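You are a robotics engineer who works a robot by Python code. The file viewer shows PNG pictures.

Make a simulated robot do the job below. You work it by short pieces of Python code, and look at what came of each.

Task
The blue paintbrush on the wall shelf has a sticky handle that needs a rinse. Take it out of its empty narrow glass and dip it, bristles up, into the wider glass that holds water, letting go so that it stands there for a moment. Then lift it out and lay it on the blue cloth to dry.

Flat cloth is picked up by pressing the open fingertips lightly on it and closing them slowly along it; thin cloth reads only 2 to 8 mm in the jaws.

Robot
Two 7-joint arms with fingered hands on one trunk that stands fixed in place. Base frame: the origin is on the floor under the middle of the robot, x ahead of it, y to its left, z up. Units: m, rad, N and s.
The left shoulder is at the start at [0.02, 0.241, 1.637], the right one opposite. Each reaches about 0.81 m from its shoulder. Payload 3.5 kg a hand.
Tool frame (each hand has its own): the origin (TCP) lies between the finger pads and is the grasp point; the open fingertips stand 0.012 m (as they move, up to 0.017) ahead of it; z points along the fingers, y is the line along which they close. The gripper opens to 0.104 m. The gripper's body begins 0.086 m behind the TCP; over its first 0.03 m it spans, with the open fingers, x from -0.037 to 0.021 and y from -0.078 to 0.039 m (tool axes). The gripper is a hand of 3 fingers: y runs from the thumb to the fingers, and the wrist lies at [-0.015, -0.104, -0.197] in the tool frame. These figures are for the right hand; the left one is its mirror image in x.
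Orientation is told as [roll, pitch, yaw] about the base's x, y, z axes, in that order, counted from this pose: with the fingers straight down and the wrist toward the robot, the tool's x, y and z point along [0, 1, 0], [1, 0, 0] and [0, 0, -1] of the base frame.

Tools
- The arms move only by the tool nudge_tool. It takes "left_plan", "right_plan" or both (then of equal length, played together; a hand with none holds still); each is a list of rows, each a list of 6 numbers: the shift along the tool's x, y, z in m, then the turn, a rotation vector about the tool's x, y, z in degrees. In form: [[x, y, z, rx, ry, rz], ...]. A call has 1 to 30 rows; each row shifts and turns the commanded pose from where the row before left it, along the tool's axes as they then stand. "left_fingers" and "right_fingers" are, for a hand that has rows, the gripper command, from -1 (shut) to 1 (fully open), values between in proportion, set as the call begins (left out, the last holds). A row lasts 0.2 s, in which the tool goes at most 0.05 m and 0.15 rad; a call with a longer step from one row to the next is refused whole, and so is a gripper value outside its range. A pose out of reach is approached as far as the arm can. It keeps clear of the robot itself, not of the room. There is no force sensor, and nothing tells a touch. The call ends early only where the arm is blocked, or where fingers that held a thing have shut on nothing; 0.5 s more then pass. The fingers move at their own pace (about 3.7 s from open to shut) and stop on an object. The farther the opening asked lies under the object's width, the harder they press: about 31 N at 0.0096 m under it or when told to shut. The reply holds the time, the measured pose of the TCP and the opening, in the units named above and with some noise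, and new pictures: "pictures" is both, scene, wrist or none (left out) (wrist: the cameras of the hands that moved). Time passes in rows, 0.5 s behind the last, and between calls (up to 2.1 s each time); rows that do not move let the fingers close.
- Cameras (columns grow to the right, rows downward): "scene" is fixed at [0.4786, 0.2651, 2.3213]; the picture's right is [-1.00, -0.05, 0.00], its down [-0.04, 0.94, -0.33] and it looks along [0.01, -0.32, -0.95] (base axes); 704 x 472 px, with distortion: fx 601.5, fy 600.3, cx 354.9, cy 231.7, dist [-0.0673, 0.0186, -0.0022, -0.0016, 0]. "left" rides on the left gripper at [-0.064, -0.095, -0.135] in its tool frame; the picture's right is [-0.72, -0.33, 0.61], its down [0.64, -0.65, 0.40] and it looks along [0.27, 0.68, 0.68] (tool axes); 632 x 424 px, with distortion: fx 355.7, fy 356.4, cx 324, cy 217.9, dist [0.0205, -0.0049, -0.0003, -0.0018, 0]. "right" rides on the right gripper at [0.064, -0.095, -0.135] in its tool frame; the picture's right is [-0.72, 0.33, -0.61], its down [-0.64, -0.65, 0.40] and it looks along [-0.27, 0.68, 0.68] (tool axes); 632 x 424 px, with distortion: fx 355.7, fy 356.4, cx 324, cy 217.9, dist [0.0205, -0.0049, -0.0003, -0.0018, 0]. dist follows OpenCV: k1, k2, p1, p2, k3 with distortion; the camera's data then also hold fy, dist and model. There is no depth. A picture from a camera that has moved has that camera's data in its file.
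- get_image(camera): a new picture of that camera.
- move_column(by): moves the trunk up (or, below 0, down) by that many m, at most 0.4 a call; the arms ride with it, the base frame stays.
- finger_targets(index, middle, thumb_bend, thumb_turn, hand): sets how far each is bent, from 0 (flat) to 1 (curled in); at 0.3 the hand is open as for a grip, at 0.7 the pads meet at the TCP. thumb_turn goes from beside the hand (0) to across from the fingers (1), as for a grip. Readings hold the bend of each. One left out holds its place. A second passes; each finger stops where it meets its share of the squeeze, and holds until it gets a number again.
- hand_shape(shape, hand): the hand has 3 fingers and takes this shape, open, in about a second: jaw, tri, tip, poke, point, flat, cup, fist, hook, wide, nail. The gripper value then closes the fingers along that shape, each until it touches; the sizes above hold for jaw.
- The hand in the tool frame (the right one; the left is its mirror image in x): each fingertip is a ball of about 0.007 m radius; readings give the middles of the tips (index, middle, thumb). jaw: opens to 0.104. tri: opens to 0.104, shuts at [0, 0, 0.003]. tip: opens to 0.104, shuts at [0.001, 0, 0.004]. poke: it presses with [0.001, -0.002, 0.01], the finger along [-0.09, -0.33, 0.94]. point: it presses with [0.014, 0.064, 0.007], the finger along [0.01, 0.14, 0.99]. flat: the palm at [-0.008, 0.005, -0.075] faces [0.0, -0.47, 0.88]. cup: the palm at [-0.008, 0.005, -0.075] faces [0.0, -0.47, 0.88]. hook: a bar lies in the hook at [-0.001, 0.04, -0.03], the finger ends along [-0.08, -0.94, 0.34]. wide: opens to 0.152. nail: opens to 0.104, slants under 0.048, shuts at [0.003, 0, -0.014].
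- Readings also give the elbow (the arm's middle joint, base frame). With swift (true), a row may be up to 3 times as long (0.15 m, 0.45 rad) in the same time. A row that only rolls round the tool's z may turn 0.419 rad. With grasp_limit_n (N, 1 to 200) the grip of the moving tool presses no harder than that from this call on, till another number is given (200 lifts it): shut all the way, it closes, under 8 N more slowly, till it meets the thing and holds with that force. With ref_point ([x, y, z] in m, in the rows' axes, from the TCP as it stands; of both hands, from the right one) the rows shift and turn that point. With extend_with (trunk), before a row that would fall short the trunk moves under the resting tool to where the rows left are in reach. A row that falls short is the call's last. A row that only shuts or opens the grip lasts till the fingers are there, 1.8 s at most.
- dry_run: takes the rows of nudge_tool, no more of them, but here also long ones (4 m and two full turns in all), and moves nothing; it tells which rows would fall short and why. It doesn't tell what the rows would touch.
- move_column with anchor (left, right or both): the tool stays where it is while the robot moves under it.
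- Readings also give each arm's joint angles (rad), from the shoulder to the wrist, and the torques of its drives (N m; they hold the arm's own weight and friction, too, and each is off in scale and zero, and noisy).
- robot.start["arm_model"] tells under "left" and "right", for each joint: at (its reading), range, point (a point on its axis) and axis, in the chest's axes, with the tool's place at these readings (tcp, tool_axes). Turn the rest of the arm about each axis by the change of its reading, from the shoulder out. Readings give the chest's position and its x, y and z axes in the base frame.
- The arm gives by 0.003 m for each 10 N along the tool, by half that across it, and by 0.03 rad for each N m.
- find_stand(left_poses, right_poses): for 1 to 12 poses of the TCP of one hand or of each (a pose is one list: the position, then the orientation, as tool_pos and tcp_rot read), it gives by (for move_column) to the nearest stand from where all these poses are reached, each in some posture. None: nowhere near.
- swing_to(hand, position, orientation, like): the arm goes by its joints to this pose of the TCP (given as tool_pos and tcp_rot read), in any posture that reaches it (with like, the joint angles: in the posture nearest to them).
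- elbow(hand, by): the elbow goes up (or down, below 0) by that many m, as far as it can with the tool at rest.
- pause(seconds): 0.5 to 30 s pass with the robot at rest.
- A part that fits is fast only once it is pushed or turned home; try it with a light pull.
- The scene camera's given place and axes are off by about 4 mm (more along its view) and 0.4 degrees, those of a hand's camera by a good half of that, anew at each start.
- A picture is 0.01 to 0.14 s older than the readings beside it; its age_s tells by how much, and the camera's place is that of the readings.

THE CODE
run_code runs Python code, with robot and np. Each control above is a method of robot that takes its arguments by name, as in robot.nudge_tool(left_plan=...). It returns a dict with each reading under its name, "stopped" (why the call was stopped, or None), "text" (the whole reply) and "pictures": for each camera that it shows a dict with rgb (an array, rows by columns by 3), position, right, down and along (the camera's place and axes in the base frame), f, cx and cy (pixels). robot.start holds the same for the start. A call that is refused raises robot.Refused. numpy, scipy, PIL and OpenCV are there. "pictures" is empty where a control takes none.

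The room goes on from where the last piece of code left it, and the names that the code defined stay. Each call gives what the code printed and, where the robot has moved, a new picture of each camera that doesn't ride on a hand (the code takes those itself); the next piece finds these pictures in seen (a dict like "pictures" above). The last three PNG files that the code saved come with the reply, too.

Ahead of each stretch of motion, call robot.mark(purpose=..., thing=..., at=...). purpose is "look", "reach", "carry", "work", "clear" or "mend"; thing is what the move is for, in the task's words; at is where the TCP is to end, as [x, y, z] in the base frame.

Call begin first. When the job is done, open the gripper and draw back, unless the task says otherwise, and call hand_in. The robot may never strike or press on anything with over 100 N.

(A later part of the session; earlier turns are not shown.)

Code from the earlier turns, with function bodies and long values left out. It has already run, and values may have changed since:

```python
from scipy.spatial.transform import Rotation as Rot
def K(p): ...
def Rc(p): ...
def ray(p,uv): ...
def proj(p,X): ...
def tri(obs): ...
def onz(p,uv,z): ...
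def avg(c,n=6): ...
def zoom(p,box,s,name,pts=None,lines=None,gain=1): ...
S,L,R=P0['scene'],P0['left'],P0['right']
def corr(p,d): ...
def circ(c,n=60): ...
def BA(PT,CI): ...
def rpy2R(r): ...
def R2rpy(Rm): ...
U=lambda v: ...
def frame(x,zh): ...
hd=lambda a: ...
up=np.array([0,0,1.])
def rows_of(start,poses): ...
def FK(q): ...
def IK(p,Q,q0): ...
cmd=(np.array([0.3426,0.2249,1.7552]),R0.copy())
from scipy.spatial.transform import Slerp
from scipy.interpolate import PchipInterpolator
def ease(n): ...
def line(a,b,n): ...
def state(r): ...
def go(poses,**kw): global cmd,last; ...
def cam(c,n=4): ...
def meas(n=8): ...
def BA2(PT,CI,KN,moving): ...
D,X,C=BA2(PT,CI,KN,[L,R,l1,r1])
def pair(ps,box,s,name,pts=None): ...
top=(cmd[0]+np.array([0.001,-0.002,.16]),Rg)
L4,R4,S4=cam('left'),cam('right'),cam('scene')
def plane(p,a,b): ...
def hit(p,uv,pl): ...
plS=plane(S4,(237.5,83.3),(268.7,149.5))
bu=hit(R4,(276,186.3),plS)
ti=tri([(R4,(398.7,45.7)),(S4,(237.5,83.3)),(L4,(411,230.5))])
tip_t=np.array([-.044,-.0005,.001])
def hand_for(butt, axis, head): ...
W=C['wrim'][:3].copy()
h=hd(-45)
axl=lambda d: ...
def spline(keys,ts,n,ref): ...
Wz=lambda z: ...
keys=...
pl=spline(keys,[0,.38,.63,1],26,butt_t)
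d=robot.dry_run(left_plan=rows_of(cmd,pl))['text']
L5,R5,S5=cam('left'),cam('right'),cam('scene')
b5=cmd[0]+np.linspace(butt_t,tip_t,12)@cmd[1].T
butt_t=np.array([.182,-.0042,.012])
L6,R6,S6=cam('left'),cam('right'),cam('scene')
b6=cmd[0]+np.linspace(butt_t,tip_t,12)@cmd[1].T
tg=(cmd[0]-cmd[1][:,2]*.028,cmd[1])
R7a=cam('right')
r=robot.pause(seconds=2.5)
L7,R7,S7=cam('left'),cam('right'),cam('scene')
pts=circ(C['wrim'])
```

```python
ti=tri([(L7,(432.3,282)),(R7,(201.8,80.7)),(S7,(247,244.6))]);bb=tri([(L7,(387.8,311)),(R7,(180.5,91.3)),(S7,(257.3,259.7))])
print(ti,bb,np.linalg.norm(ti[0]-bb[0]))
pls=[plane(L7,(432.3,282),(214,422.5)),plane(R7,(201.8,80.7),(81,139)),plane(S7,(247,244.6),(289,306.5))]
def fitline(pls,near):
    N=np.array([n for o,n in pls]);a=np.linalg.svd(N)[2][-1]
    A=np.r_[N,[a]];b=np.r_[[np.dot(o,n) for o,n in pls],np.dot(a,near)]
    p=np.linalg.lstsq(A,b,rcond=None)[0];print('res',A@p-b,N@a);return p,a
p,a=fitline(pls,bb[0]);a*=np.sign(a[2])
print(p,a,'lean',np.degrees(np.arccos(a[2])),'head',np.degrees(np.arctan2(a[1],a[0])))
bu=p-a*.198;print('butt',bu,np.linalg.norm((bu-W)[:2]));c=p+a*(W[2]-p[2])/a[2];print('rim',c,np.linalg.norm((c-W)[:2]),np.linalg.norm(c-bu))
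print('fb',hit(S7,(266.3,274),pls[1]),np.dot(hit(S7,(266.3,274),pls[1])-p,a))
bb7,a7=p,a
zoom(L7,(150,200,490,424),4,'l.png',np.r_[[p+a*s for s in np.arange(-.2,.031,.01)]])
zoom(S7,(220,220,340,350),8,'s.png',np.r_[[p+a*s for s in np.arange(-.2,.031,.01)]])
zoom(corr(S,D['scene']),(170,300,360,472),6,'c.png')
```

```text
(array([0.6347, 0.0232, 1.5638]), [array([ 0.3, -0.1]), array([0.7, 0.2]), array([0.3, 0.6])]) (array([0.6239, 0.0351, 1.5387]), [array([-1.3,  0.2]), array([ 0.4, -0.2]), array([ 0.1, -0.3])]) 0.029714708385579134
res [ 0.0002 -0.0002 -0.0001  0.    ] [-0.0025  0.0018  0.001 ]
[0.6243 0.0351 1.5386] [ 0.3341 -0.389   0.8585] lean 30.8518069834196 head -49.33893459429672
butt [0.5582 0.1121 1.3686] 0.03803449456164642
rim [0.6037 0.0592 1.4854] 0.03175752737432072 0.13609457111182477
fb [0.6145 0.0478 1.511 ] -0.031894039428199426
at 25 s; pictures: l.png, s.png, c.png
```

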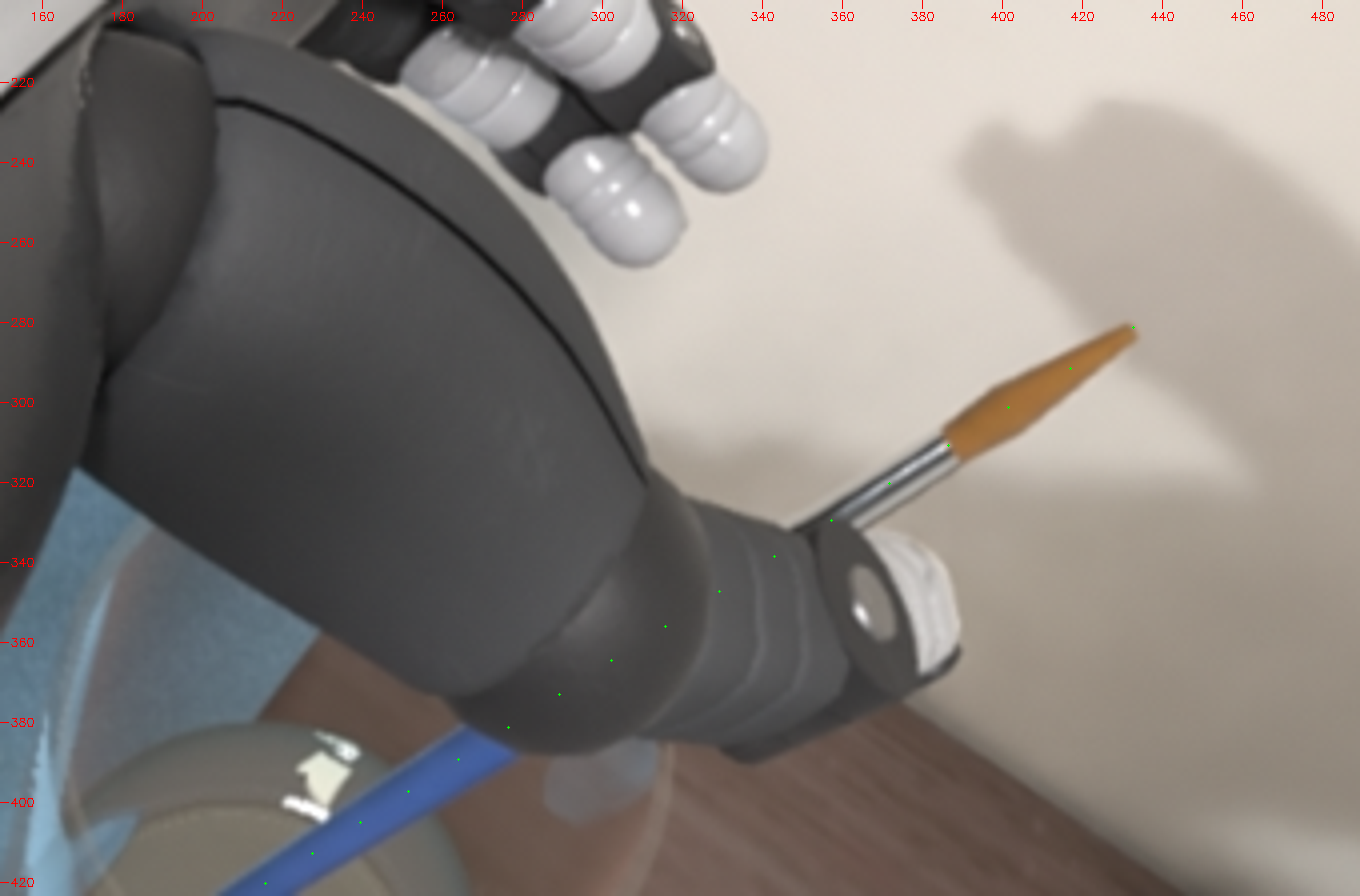

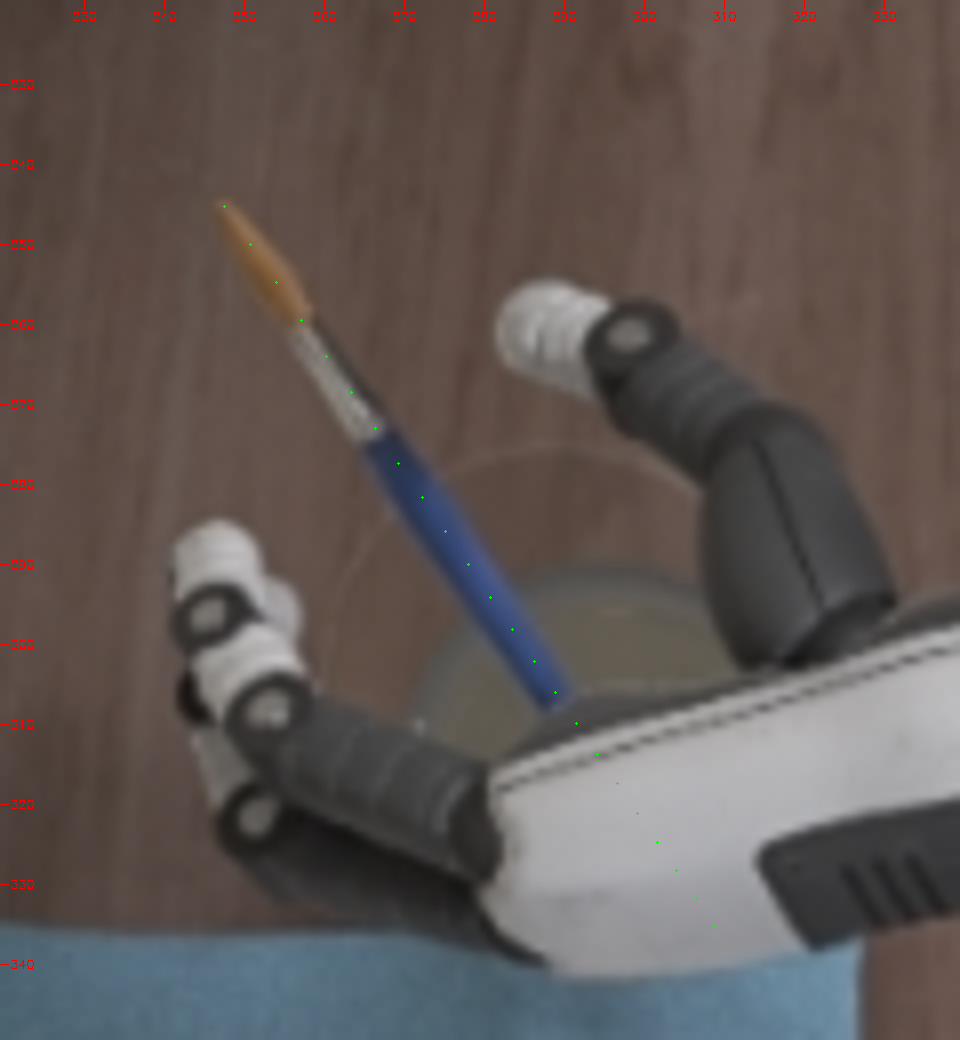

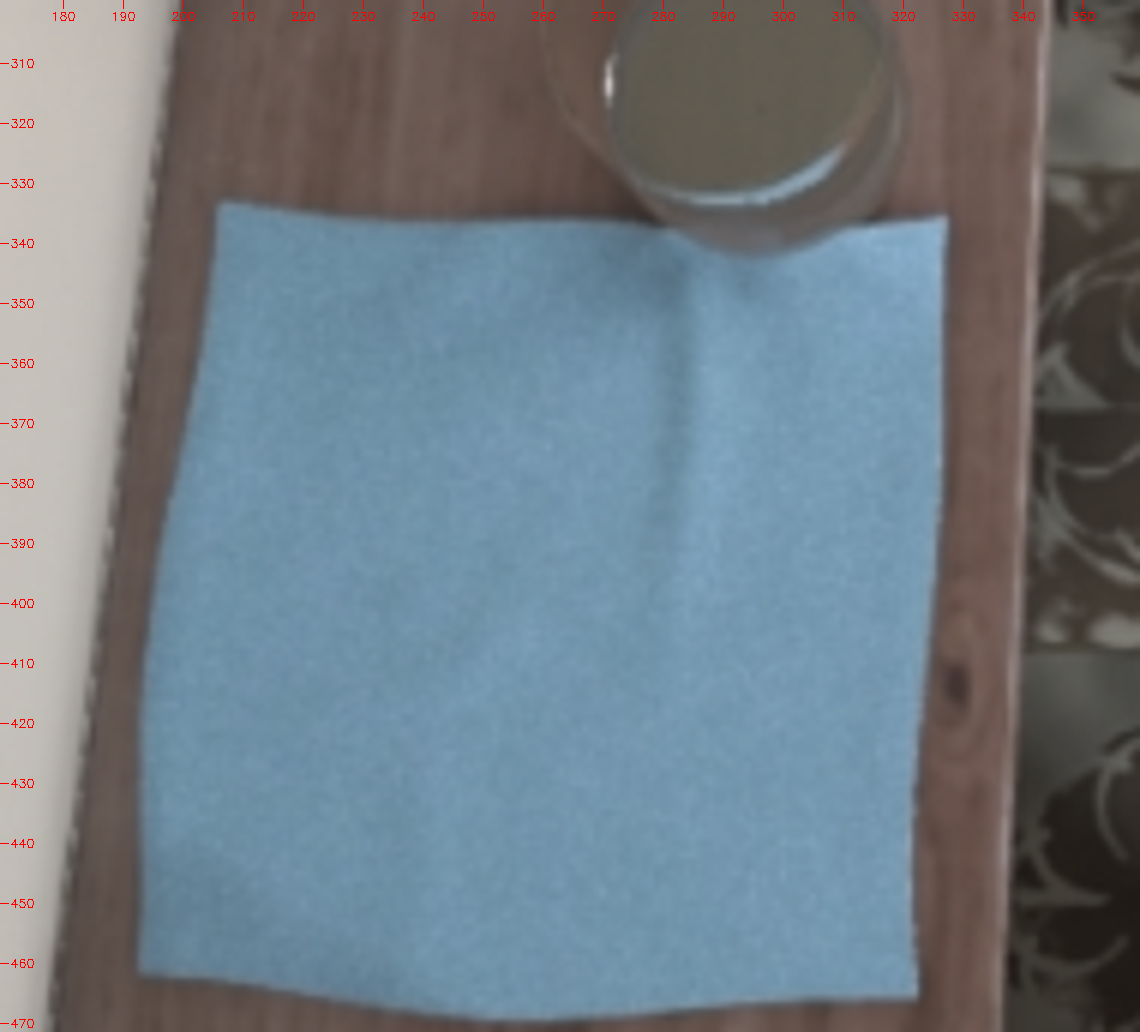

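```python
p4,Q4=top
out=[(233,99),(227,120),(226,143),(240,165),(252,179),(262,186),(300,187),(330,190)]
ol=np.array([(hit(S4,uv,(p4+Q4[:,0]*.004,Q4[:,0]))-p4)@Q4 for uv in out]);print(ol)
ol=np.concatenate([np.linspace(ol[i],ol[i+1],6) for i in range(len(ol)-1)])
HP=np.concatenate([np.c_[np.full(len(ol),x),ol[:,1:]] for x in (-.026,0,.03)]+[np.array([[-.064+i*.03,-.095+j*.03,-.145+k*.035] for i in(-1,1) for j in(-1,1) for k in(-1,1)])])
def dglass(P):
    r=np.linalg.norm(P[:,:2]-W[:2],axis=1)-.043;z=P[:,2]-W[2]
    return np.hypot(np.maximum(r,0),np.maximum(z,0)).min()
G2=bb7-a7*.0175
zc=cmd[1][:,2];y2=U(np.cross(zc,-a7));R2g=np.c_[np.cross(y2,zc),y2,zc]
g2=(G2-R2g[:,2]*.002+R2g[:,1]*.0007,R2g)
print('turn',Rot.from_matrix(cmd[1].T@R2g).as_rotvec(degrees=True),'shift',cmd[1].T@(g2[0]-cmd[0]))
butt_t=(bb7-a7*.198-g2[0])@R2g;tip_t=(bb7+a7*.0295-g2[0])@R2g;print(butt_t,tip_t)
print('grasp clearance',dglass(g2[0]+HP@R2g.T))
def lay(cx_,cy_,ang,tilt,zf,zb):
    d=hd(ang);ax=U(d*.18+up*(zb-zf));Bt=frame(butt_t-tip_t,[0,0,1])
    Q=frame(ax,-up)@Rot.from_euler('x',tilt,degrees=True).as_matrix()@Bt.T
    b=np.array([cx_,cy_,zb])+d*.114;return b-Q@butt_t,Q
for ang in (35,40):
  for tilt in (0,-8,-14):
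    p,Q=lay(.628,.222,ang,tilt,1.377,1.369)
    print(ang,tilt,p,'wrist',p+Q@[.015,-.104,-.197],'clear',round(dglass(p+HP@Q.T),4),'butt',p+Q@butt_t,'tip',p+Q@tip_t)
    print('   ',robot.dry_run(left_plan=rows_of(cmd,[g2,(g2[0]+[0.02,-.02,.15],R2g),(p+up*.17,Q),(p,Q)]))['text'].split('\n')[0])
```

```text
[[ 0.004   0.0096  0.017 ]
 [ 0.004   0.0289 -0.0034]
 [ 0.004   0.0442 -0.0289]
 [ 0.004   0.044  -0.0622]
 [ 0.004   0.041  -0.0849]
 [ 0.004   0.0358 -0.0986]
 [ 0.004   0.0008 -0.1234]
 [ 0.004  -0.0252 -0.145 ]]
turn [-0.     -0.      1.2978] shift [ 0.0147 -0.0049  0.0339]
[ 0.1795 -0.0007 -0.0168] [-0.0467 -0.0007  0.0069]
grasp clearance 0.011510986800236598
35 0 [0.5743 0.1836 1.379 ] wrist [0.5508 0.294  1.5716] clear 0.0088 butt [0.7214 0.2874 1.369 ] tip [0.5352 0.157  1.3791]
    every row is in reach
35 -8 [0.5742 0.1838 1.3791] wrist [0.5351 0.3152 1.5553] clear 0.0132 butt [0.7214 0.2874 1.369 ] tip [0.5352 0.157  1.3791]
    every row is in reach
35 -14 [0.574  0.184  1.3791] wrist [0.5242 0.3296 1.5408] clear 0.017 butt [0.7214 0.2874 1.369 ] tip [0.5352 0.157  1.3791]
    every row is in reach
40 0 [0.5779 0.179  1.379 ] wrist [0.5448 0.287  1.5716] clear 0.0056 butt [0.7153 0.2953 1.369 ] tip [0.5412 0.1492 1.3791]
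    every row is in reach
40 -8 [0.5777 0.1792 1.3791] wrist [0.5273 0.3067 1.5553] clear 0.0093 butt [0.7153 0.2953 1.369 ] tip [0.5412 0.1492 1.3791]
    every row is in reach
40 -14 [0.5776 0.1794 1.3791] wrist [0.5152 0.3202 1.5408] clear 0.0126 butt [0.7153 0.2953 1.369 ] tip [0.5412 0.1492 1.3791]
    every row is in reach
at 25 s; pictures: scene
```

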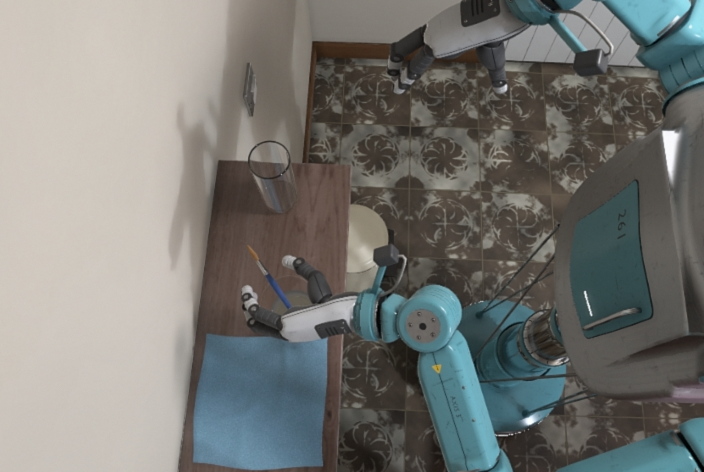

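```python
robot.mark(purpose='reach',thing='blue paintbrush',at=[float(v) for v in g2[0]])
go(line(cmd,g2,7),left_fingers=-0.55)
L8,R8,S8=cam('left'),cam('right'),cam('scene')
go([cmd]*2,left_fingers=-1,grasp_limit_n=12)
L9,R9,S9=cam('left'),cam('right'),cam('scene')
bp=np.array([bb7+a7*s for s in (.0295,0,-.032,-.1,-.198)])
pair([L8,L9],(200,200,430,424),3,'l.png',bp)
pair([R8,R9],(50,50,220,190),4,'r.png',np.r_[bp,circ(C['wrim'])])
pair([S8,S9],(230,230,330,350),6,'s.png',bp)
```

```text
stopped None t 26.3 pos [0.6169 0.0431 1.5235] err [-0.0008 -0.0006 -0.0009] rot err [-0.0278  0.0018 -0.4815] w 0.0222 
 tips [[-0.006, 0.0194, 0.0046], [0.0111, 0.018, 0.0044], [-0.0002, -0.0205, 0.0025]] bend [0.6, 0.62, 0.61, 1.0] 
 q [1.093, 0.408, -1.105, 1.733, 0.082, -1.216, 2.368] tau [13.52, 0.0, 6.09, 1.88, -0.68, 0.4, 0.13] chest [-0.0006, 0.0004, 1.6381]
stopped None t 28.0 pos [0.6168 0.0431 1.524 ] err [-0.0009 -0.0006 -0.0004] rot err [-0.0798  0.0037 -0.5055] w 0.0039 
 tips [[-0.0064, 0.007, 0.0038], [0.0113, 0.008, 0.0024], [0.0006, -0.0091, 0.0017]] bend [0.7, 0.7, 0.68, 1.0] 
 q [1.093, 0.408, -1.105, 1.733, 0.082, -1.218, 2.368] tau [13.57, 0.18, 5.86, 1.81, -0.46, 0.22, 0.07] chest [-0.0007, 0.0004, 1.6381]
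at 28 s; pictures: scene, l.png, r.png, s.png
```

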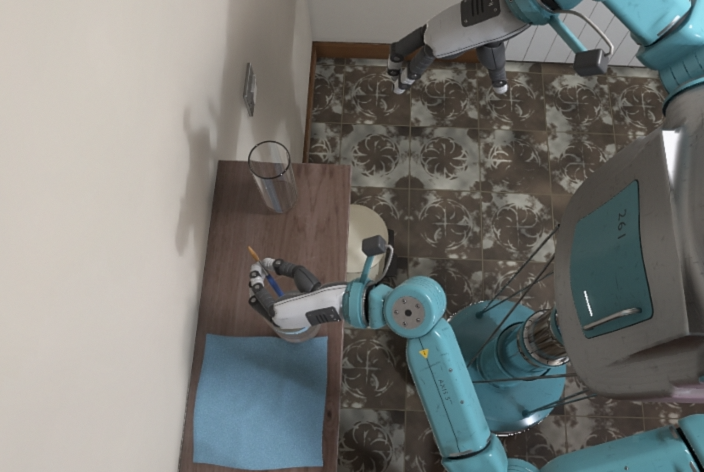

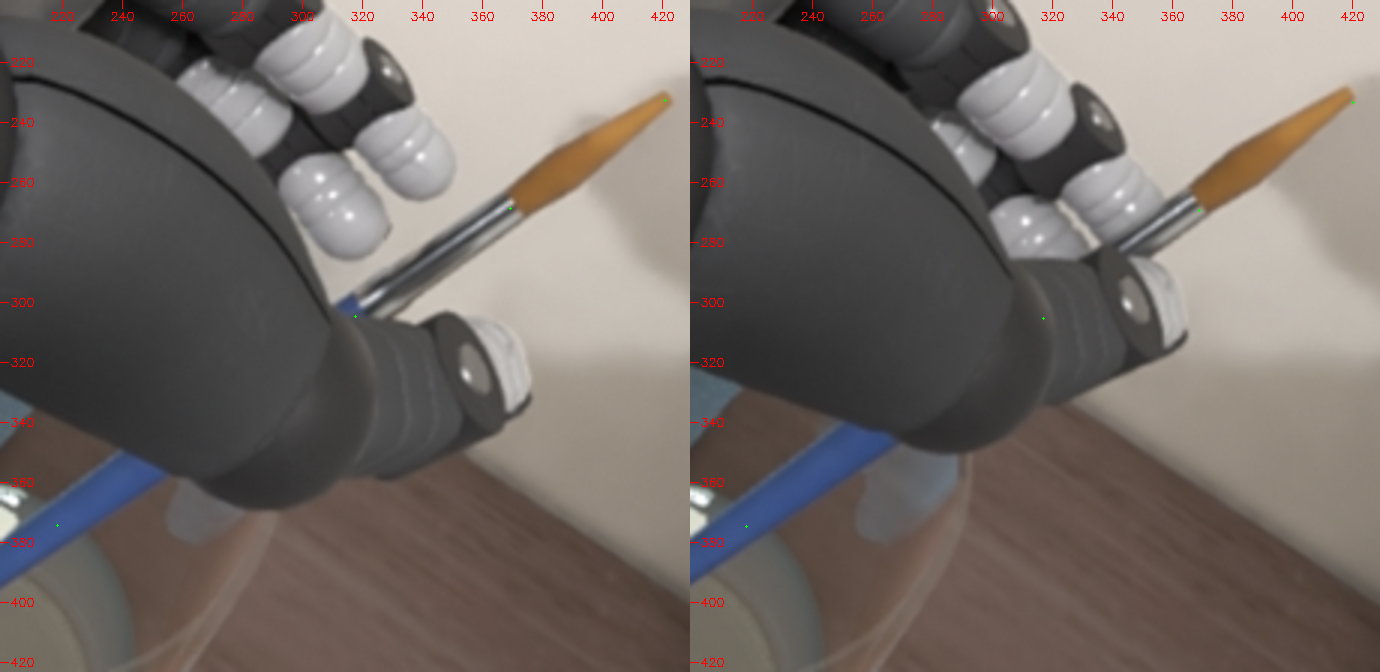

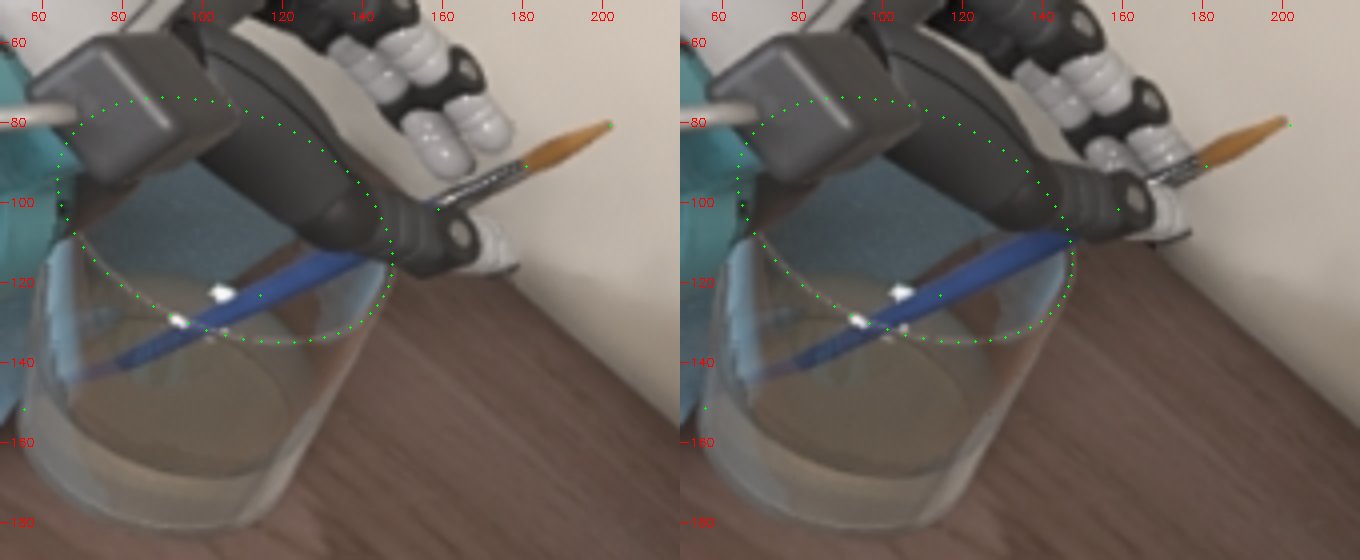

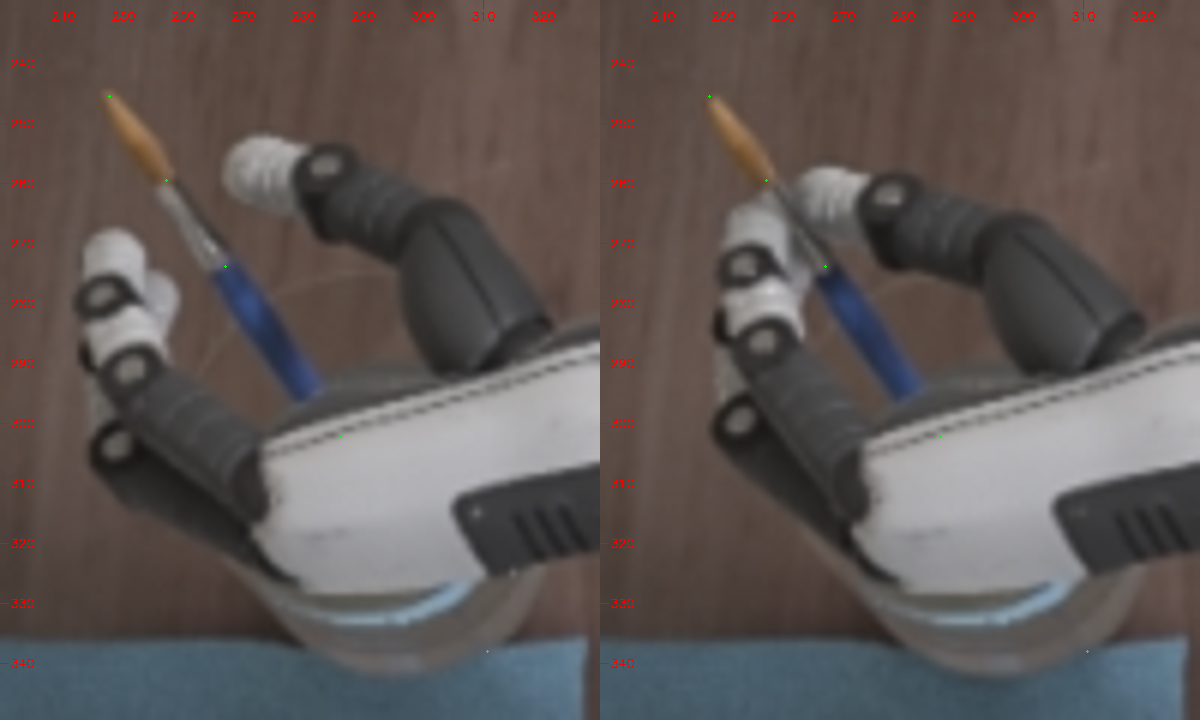

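```python
tg=(cmd[0]+hd(-49)*.028+up*.148,cmd[1])
robot.mark(purpose='carry',thing='blue paintbrush out of the wider glass',at=[float(v) for v in tg[0]])
go(line(cmd,tg,12))
top2=cmd
L10,R10,S10=cam('left'),cam('right'),cam('scene')
b=cmd[0]+np.linspace(butt_t,tip_t,12)@cmd[1].T
pts=np.r_[b,circ(C['wrim'])]
zoom(L10,(0,0,632,424),2,'l.png',pts)
zoom(R10,(40,0,300,200),5,'r.png',pts)
zoom(S10,(180,160,340,350),5,'s.png',pts)
```

```text
stopped None t 30.8 pos [0.6379 0.0238 1.6728] err [0.0018 0.0012 0.0004] rot err [-0.2202 -0.2837 -0.0648] w 0.0039 
 tips [[-0.0064, 0.007, 0.0038], [0.0113, 0.008, 0.0024], [0.0006, -0.0091, 0.0017]] bend [0.7, 0.7, 0.68, 1.0] 
 q [1.405, 0.274, -0.998, 1.566, 0.332, -1.347, 2.19] tau [15.53, -0.14, 5.99, 1.2, -0.64, 0.4, 0.17] chest [-0.0006, 0.0005, 1.6373]
at 31 s; pictures: scene, l.png, r.png, s.png
```

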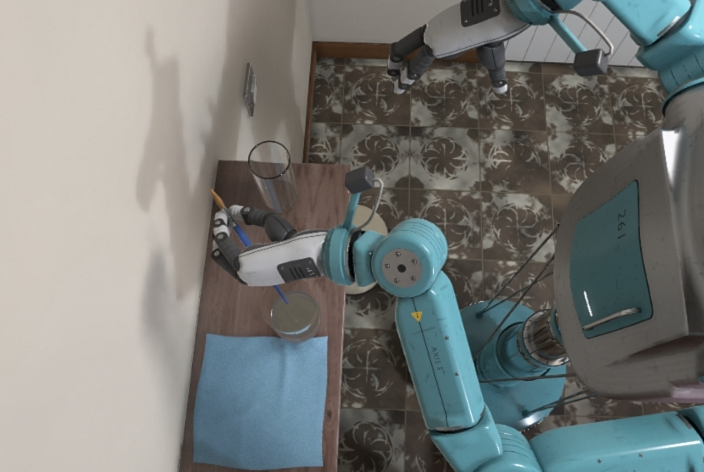

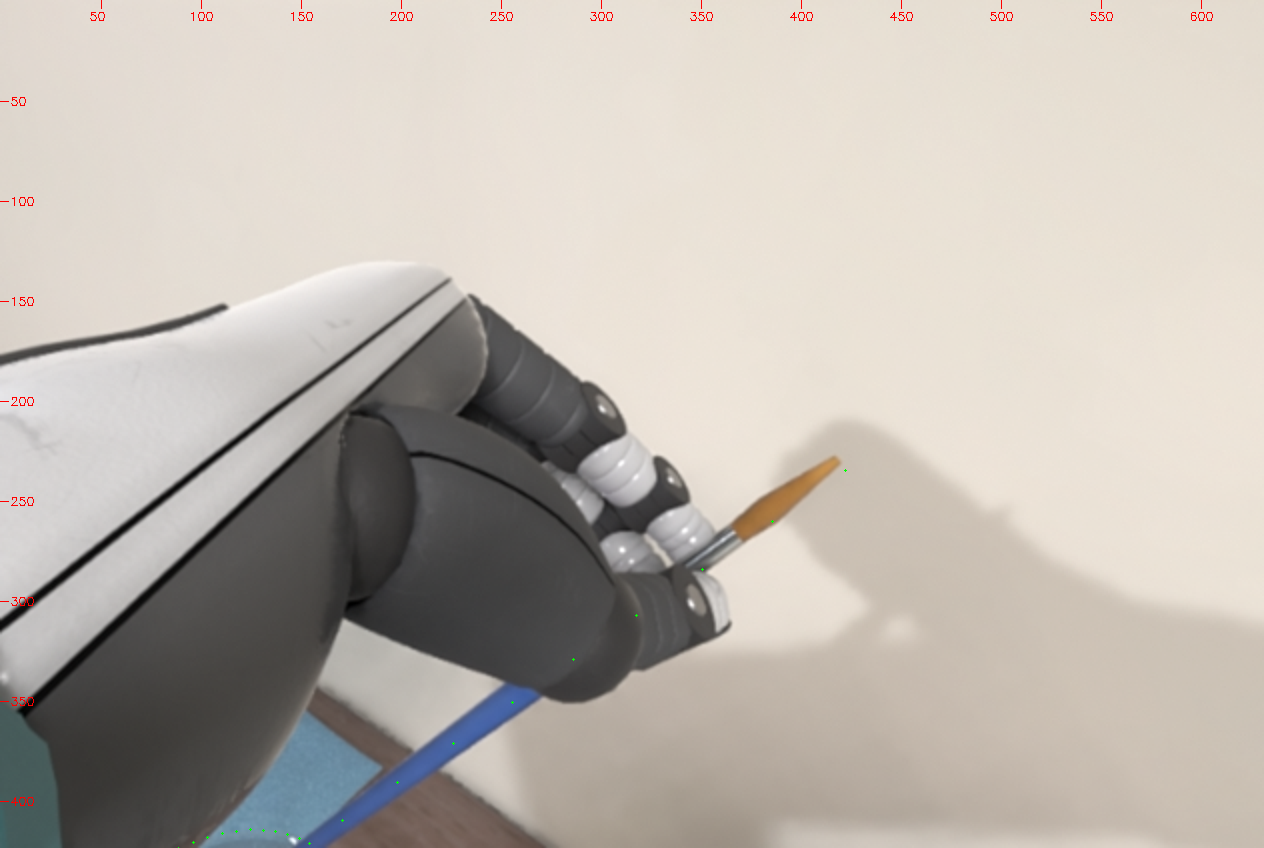

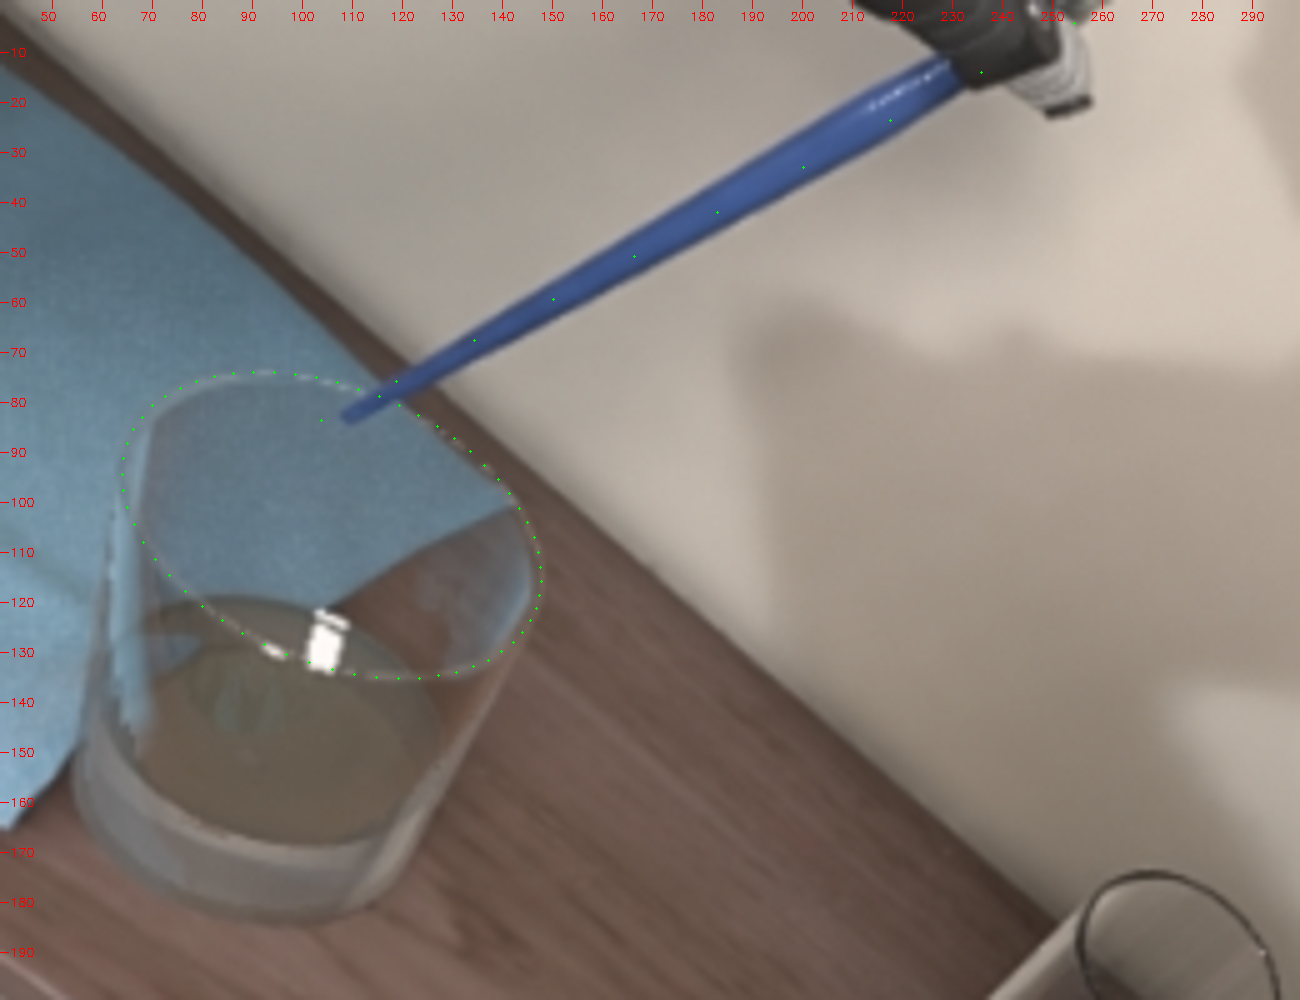

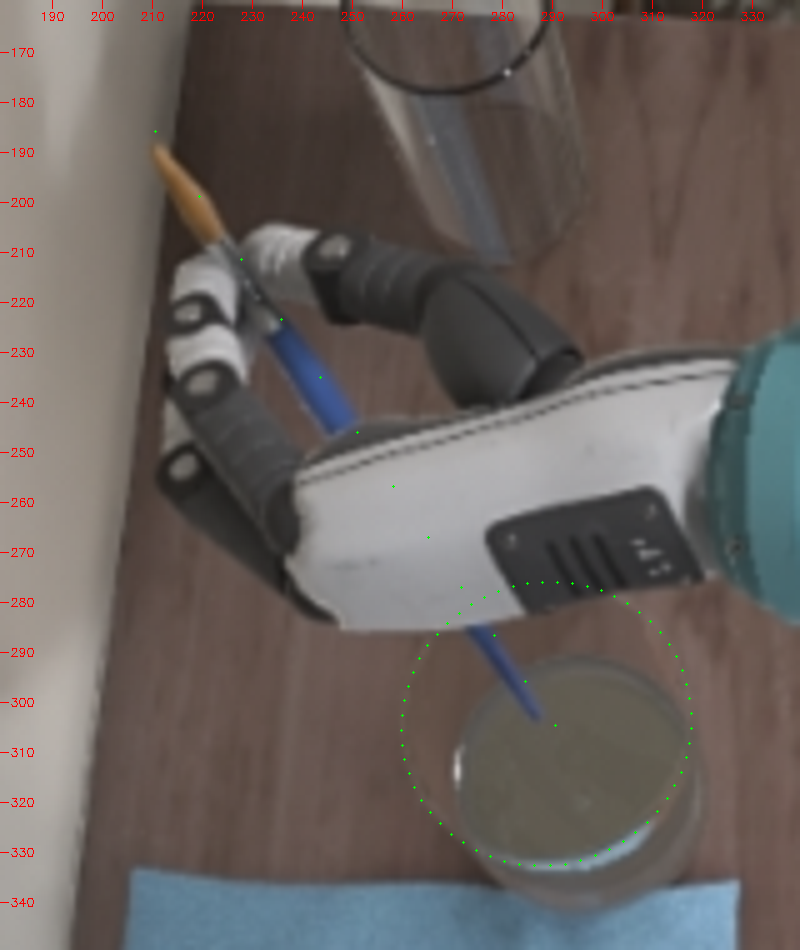

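```python
bu=tri([(R10,(108,83.4)),(S10,(287.5,303.3))]);ti=tri([(L10,(418,229.3)),(S10,(210.6,188.8))])
pm=cmd[0]+np.array([.0009,.0006,0])
print(bu,ti,(bu[0]-pm)@cmd[1],(ti[0]-pm)@cmd[1],np.linalg.norm(bu[0]-ti[0]))
print('cloth corner',tri([(L10,(191,383.5)),(S10,(206,333.2)),(R10,(143,100))]))
butt_t=(bu[0]-pm)@cmd[1];tip_t=(ti[0]-pm)@cmd[1]
fin=lay(.626,.231,36,-6,1.378,1.370)
sl=Slerp([0,1],Rot.from_matrix([cmd[1],fin[1]]));print(np.degrees(Rot.from_matrix(cmd[1].T@fin[1]).magnitude()))
keys=[cmd,(np.array([.595,.14,1.63]),sl(.45).as_matrix()),(np.array([.571,.205,1.53]),sl(.85).as_matrix()),(fin[0]+[-.002,.004,.035],fin[1])]
pl=spline(keys,[0,.36,.7,1],28,np.zeros(3))
for p,Q in pl:
    B=p+np.linspace(butt_t,tip_t,30)@Q.T
    print(p,'butt',B[0],'hand',round(dglass(p+HP@Q.T),3),'brush',round(dglass(B),3),'maxx',round((p+HP@Q.T)[:,0].max(),3))
a=np.array(rows_of(cmd,pl));print(np.linalg.norm(a[:,:3],axis=1).max(),np.linalg.norm(a[:,3:],axis=1).max())
print(robot.dry_run(left_plan=rows_of(cmd,pl+[fin]))['text'])
```

```text
(array([0.5809, 0.0893, 1.5162]), [array([0., 0.]), array([0., 0.])]) (array([0.6517, 0.006 , 1.7133]), [array([-1.5, -0.2]), array([-0. , -0.6])]) [ 0.1783  0.0002 -0.013 ] [-0.0466  0.0001  0.0033] 0.22547790623520808
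cloth corner (array([0.7279, 0.1111, 1.362 ]), [array([-0.8, -0.1]), array([-0.1, -0.2]), array([0.4, 0.2])])
106.39283397799866
[0.6357 0.0238 1.6723] butt [0.58   0.091  1.5164] hand 0.158 brush 0.031 maxx 0.661
[0.6344 0.0275 1.672 ] butt [0.5803 0.0978 1.5169] hand 0.157 brush 0.031 maxx 0.66
[0.6323 0.0335 1.6714] butt [0.5808 0.1088 1.5177] hand 0.155 brush 0.032 maxx 0.658
[0.6294 0.0418 1.6702] butt [0.5819 0.1238 1.5187] hand 0.153 brush 0.033 maxx 0.656
[0.6259 0.052  1.6684] butt [0.5836 0.1421 1.5199] hand 0.151 brush 0.038 maxx 0.653
[0.6218 0.0638 1.6656] butt [0.5862 0.163  1.5212] hand 0.148 brush 0.051 maxx 0.649
[0.6173 0.0769 1.6616] butt [0.59   0.1858 1.5226] hand 0.144 brush 0.07 maxx 0.645
[0.6124 0.091  1.6565] butt [0.595  0.2096 1.5239] hand 0.14 brush 0.088 maxx 0.642
[0.6073 0.1054 1.6502] butt [0.6015 0.2332 1.5253] hand 0.134 brush 0.104 maxx 0.638
[0.6022 0.1199 1.6427] butt [0.6093 0.2557 1.5268] hand 0.129 brush 0.117 maxx 0.637
[0.5972 0.1338 1.6342] butt [0.6185 0.2762 1.5284] hand 0.123 brush 0.125 maxx 0.636
[0.5924 0.1471 1.6247] butt [0.6289 0.2942 1.5299] hand 0.118 brush 0.129 maxx 0.635
[0.5872 0.1614 1.6119] butt [0.6406 0.3108 1.5297] hand 0.112 brush 0.128 maxx 0.634
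[0.5819 0.1756 1.5963] butt [0.6527 0.3246 1.5274] hand 0.106 brush 0.121 maxx 0.631
[0.5772 0.1883 1.5788] butt [0.6643 0.334  1.5227] hand 0.095 brush 0.11 maxx 0.629
[0.5736 0.1981 1.5603] butt [0.6749 0.3384 1.5156] hand 0.082 brush 0.097 maxx 0.626
[0.5714 0.2039 1.5418] butt [0.6838 0.3382 1.5062] hand 0.07 brush 0.084 maxx 0.624
[0.571  0.205  1.5242] butt [0.6912 0.3341 1.4951] hand 0.06 brush 0.072 maxx 0.624
[0.571  0.2049 1.5069] butt [0.6974 0.329  1.4831] hand 0.053 brush 0.063 maxx 0.624
[0.571  0.2046 1.4899] butt [0.7026 0.324  1.4706] hand 0.046 brush 0.059 maxx 0.624
[0.5711 0.2039 1.4737] butt [0.7068 0.3192 1.458 ] hand 0.04 brush 0.059 maxx 0.624
[0.5712 0.203  1.4588] butt [0.71   0.3148 1.4458] hand 0.034 brush 0.059 maxx 0.624
[0.5713 0.2018 1.4455] butt [0.7123 0.311  1.4345] hand 0.031 brush 0.059 maxx 0.624
[0.5714 0.2004 1.4341] butt [0.714  0.3078 1.4245] hand 0.029 brush 0.058 maxx 0.624
[0.5715 0.1992 1.425 ] butt [0.7151 0.3053 1.4162] hand 0.027 brush 0.058 maxx 0.624
[0.5716 0.1981 1.4183] butt [0.7158 0.3035 1.4101] hand 0.026 brush 0.057 maxx 0.624
[0.5717 0.1974 1.4142] butt [0.7161 0.3024 1.4063] hand 0.025 brush 0.056 maxx 0.624
[0.5717 0.1972 1.4129] butt [0.7162 0.302  1.405 ] hand 0.025 brush 0.056 maxx 0.624
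0.02216755819223101 7.944831254201223
every row is in reach
left fingertips at the last pose, as now bent (base frame): [[0.573, 0.182, 1.375], [0.588, 0.192, 1.374], [0.569, 0.199, 1.375]]
at 31 s; pictures: scene
```

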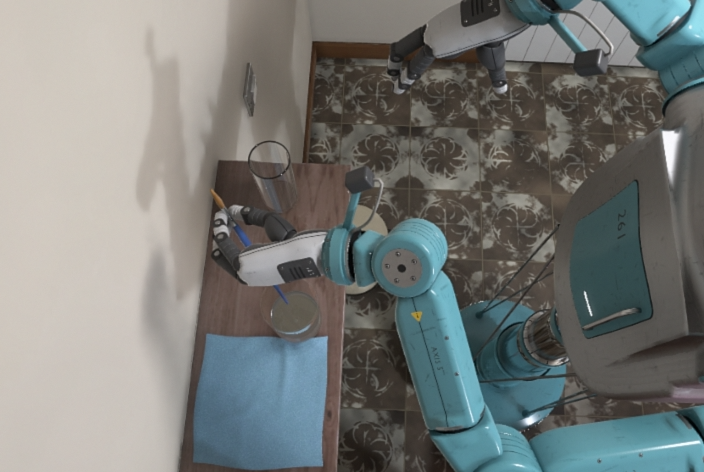

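```python
robot.mark(purpose='carry',thing='blue paintbrush onto the blue cloth',at=[float(v) for v in fin[0]])
go(pl)
L11,R11,S11=cam('left'),cam('right'),cam('scene')
b=cmd[0]+np.linspace(butt_t,tip_t,12)@cmd[1].T
cc=np.array([X[k] for k in ['c1','c2','c3','c4']])
pts=np.r_[b,circ(C['wrim']),cc]
zoom(L11,(0,0,632,424),2,'l.png',pts)
zoom(R11,(0,0,220,200),5,'r.png',pts)
zoom(S11,(170,260,400,472),5,'s.png',pts)
```

```text
stopped None t 36.7 pos [0.5705 0.1962 1.4124] err [-0.0012 -0.001  -0.0005] rot err [-0.4094 -0.2332 -0.3364] w 0.0042 
 tips [[-0.0051, 0.0077, 0.004], [0.0122, 0.0079, 0.0028], [0.0006, -0.0085, 0.0026]] bend [0.7, 0.7, 0.68, 1.0] 
 q [1.213, 0.656, -1.042, 1.169, 1.681, -1.133, -0.564] tau [14.47, 2.36, 5.97, 1.86, 0.63, 0.48, 0.15] chest [-0.0007, 0.0005, 1.6373]
at 37 s; pictures: scene, l.png, r.png, s.png
```

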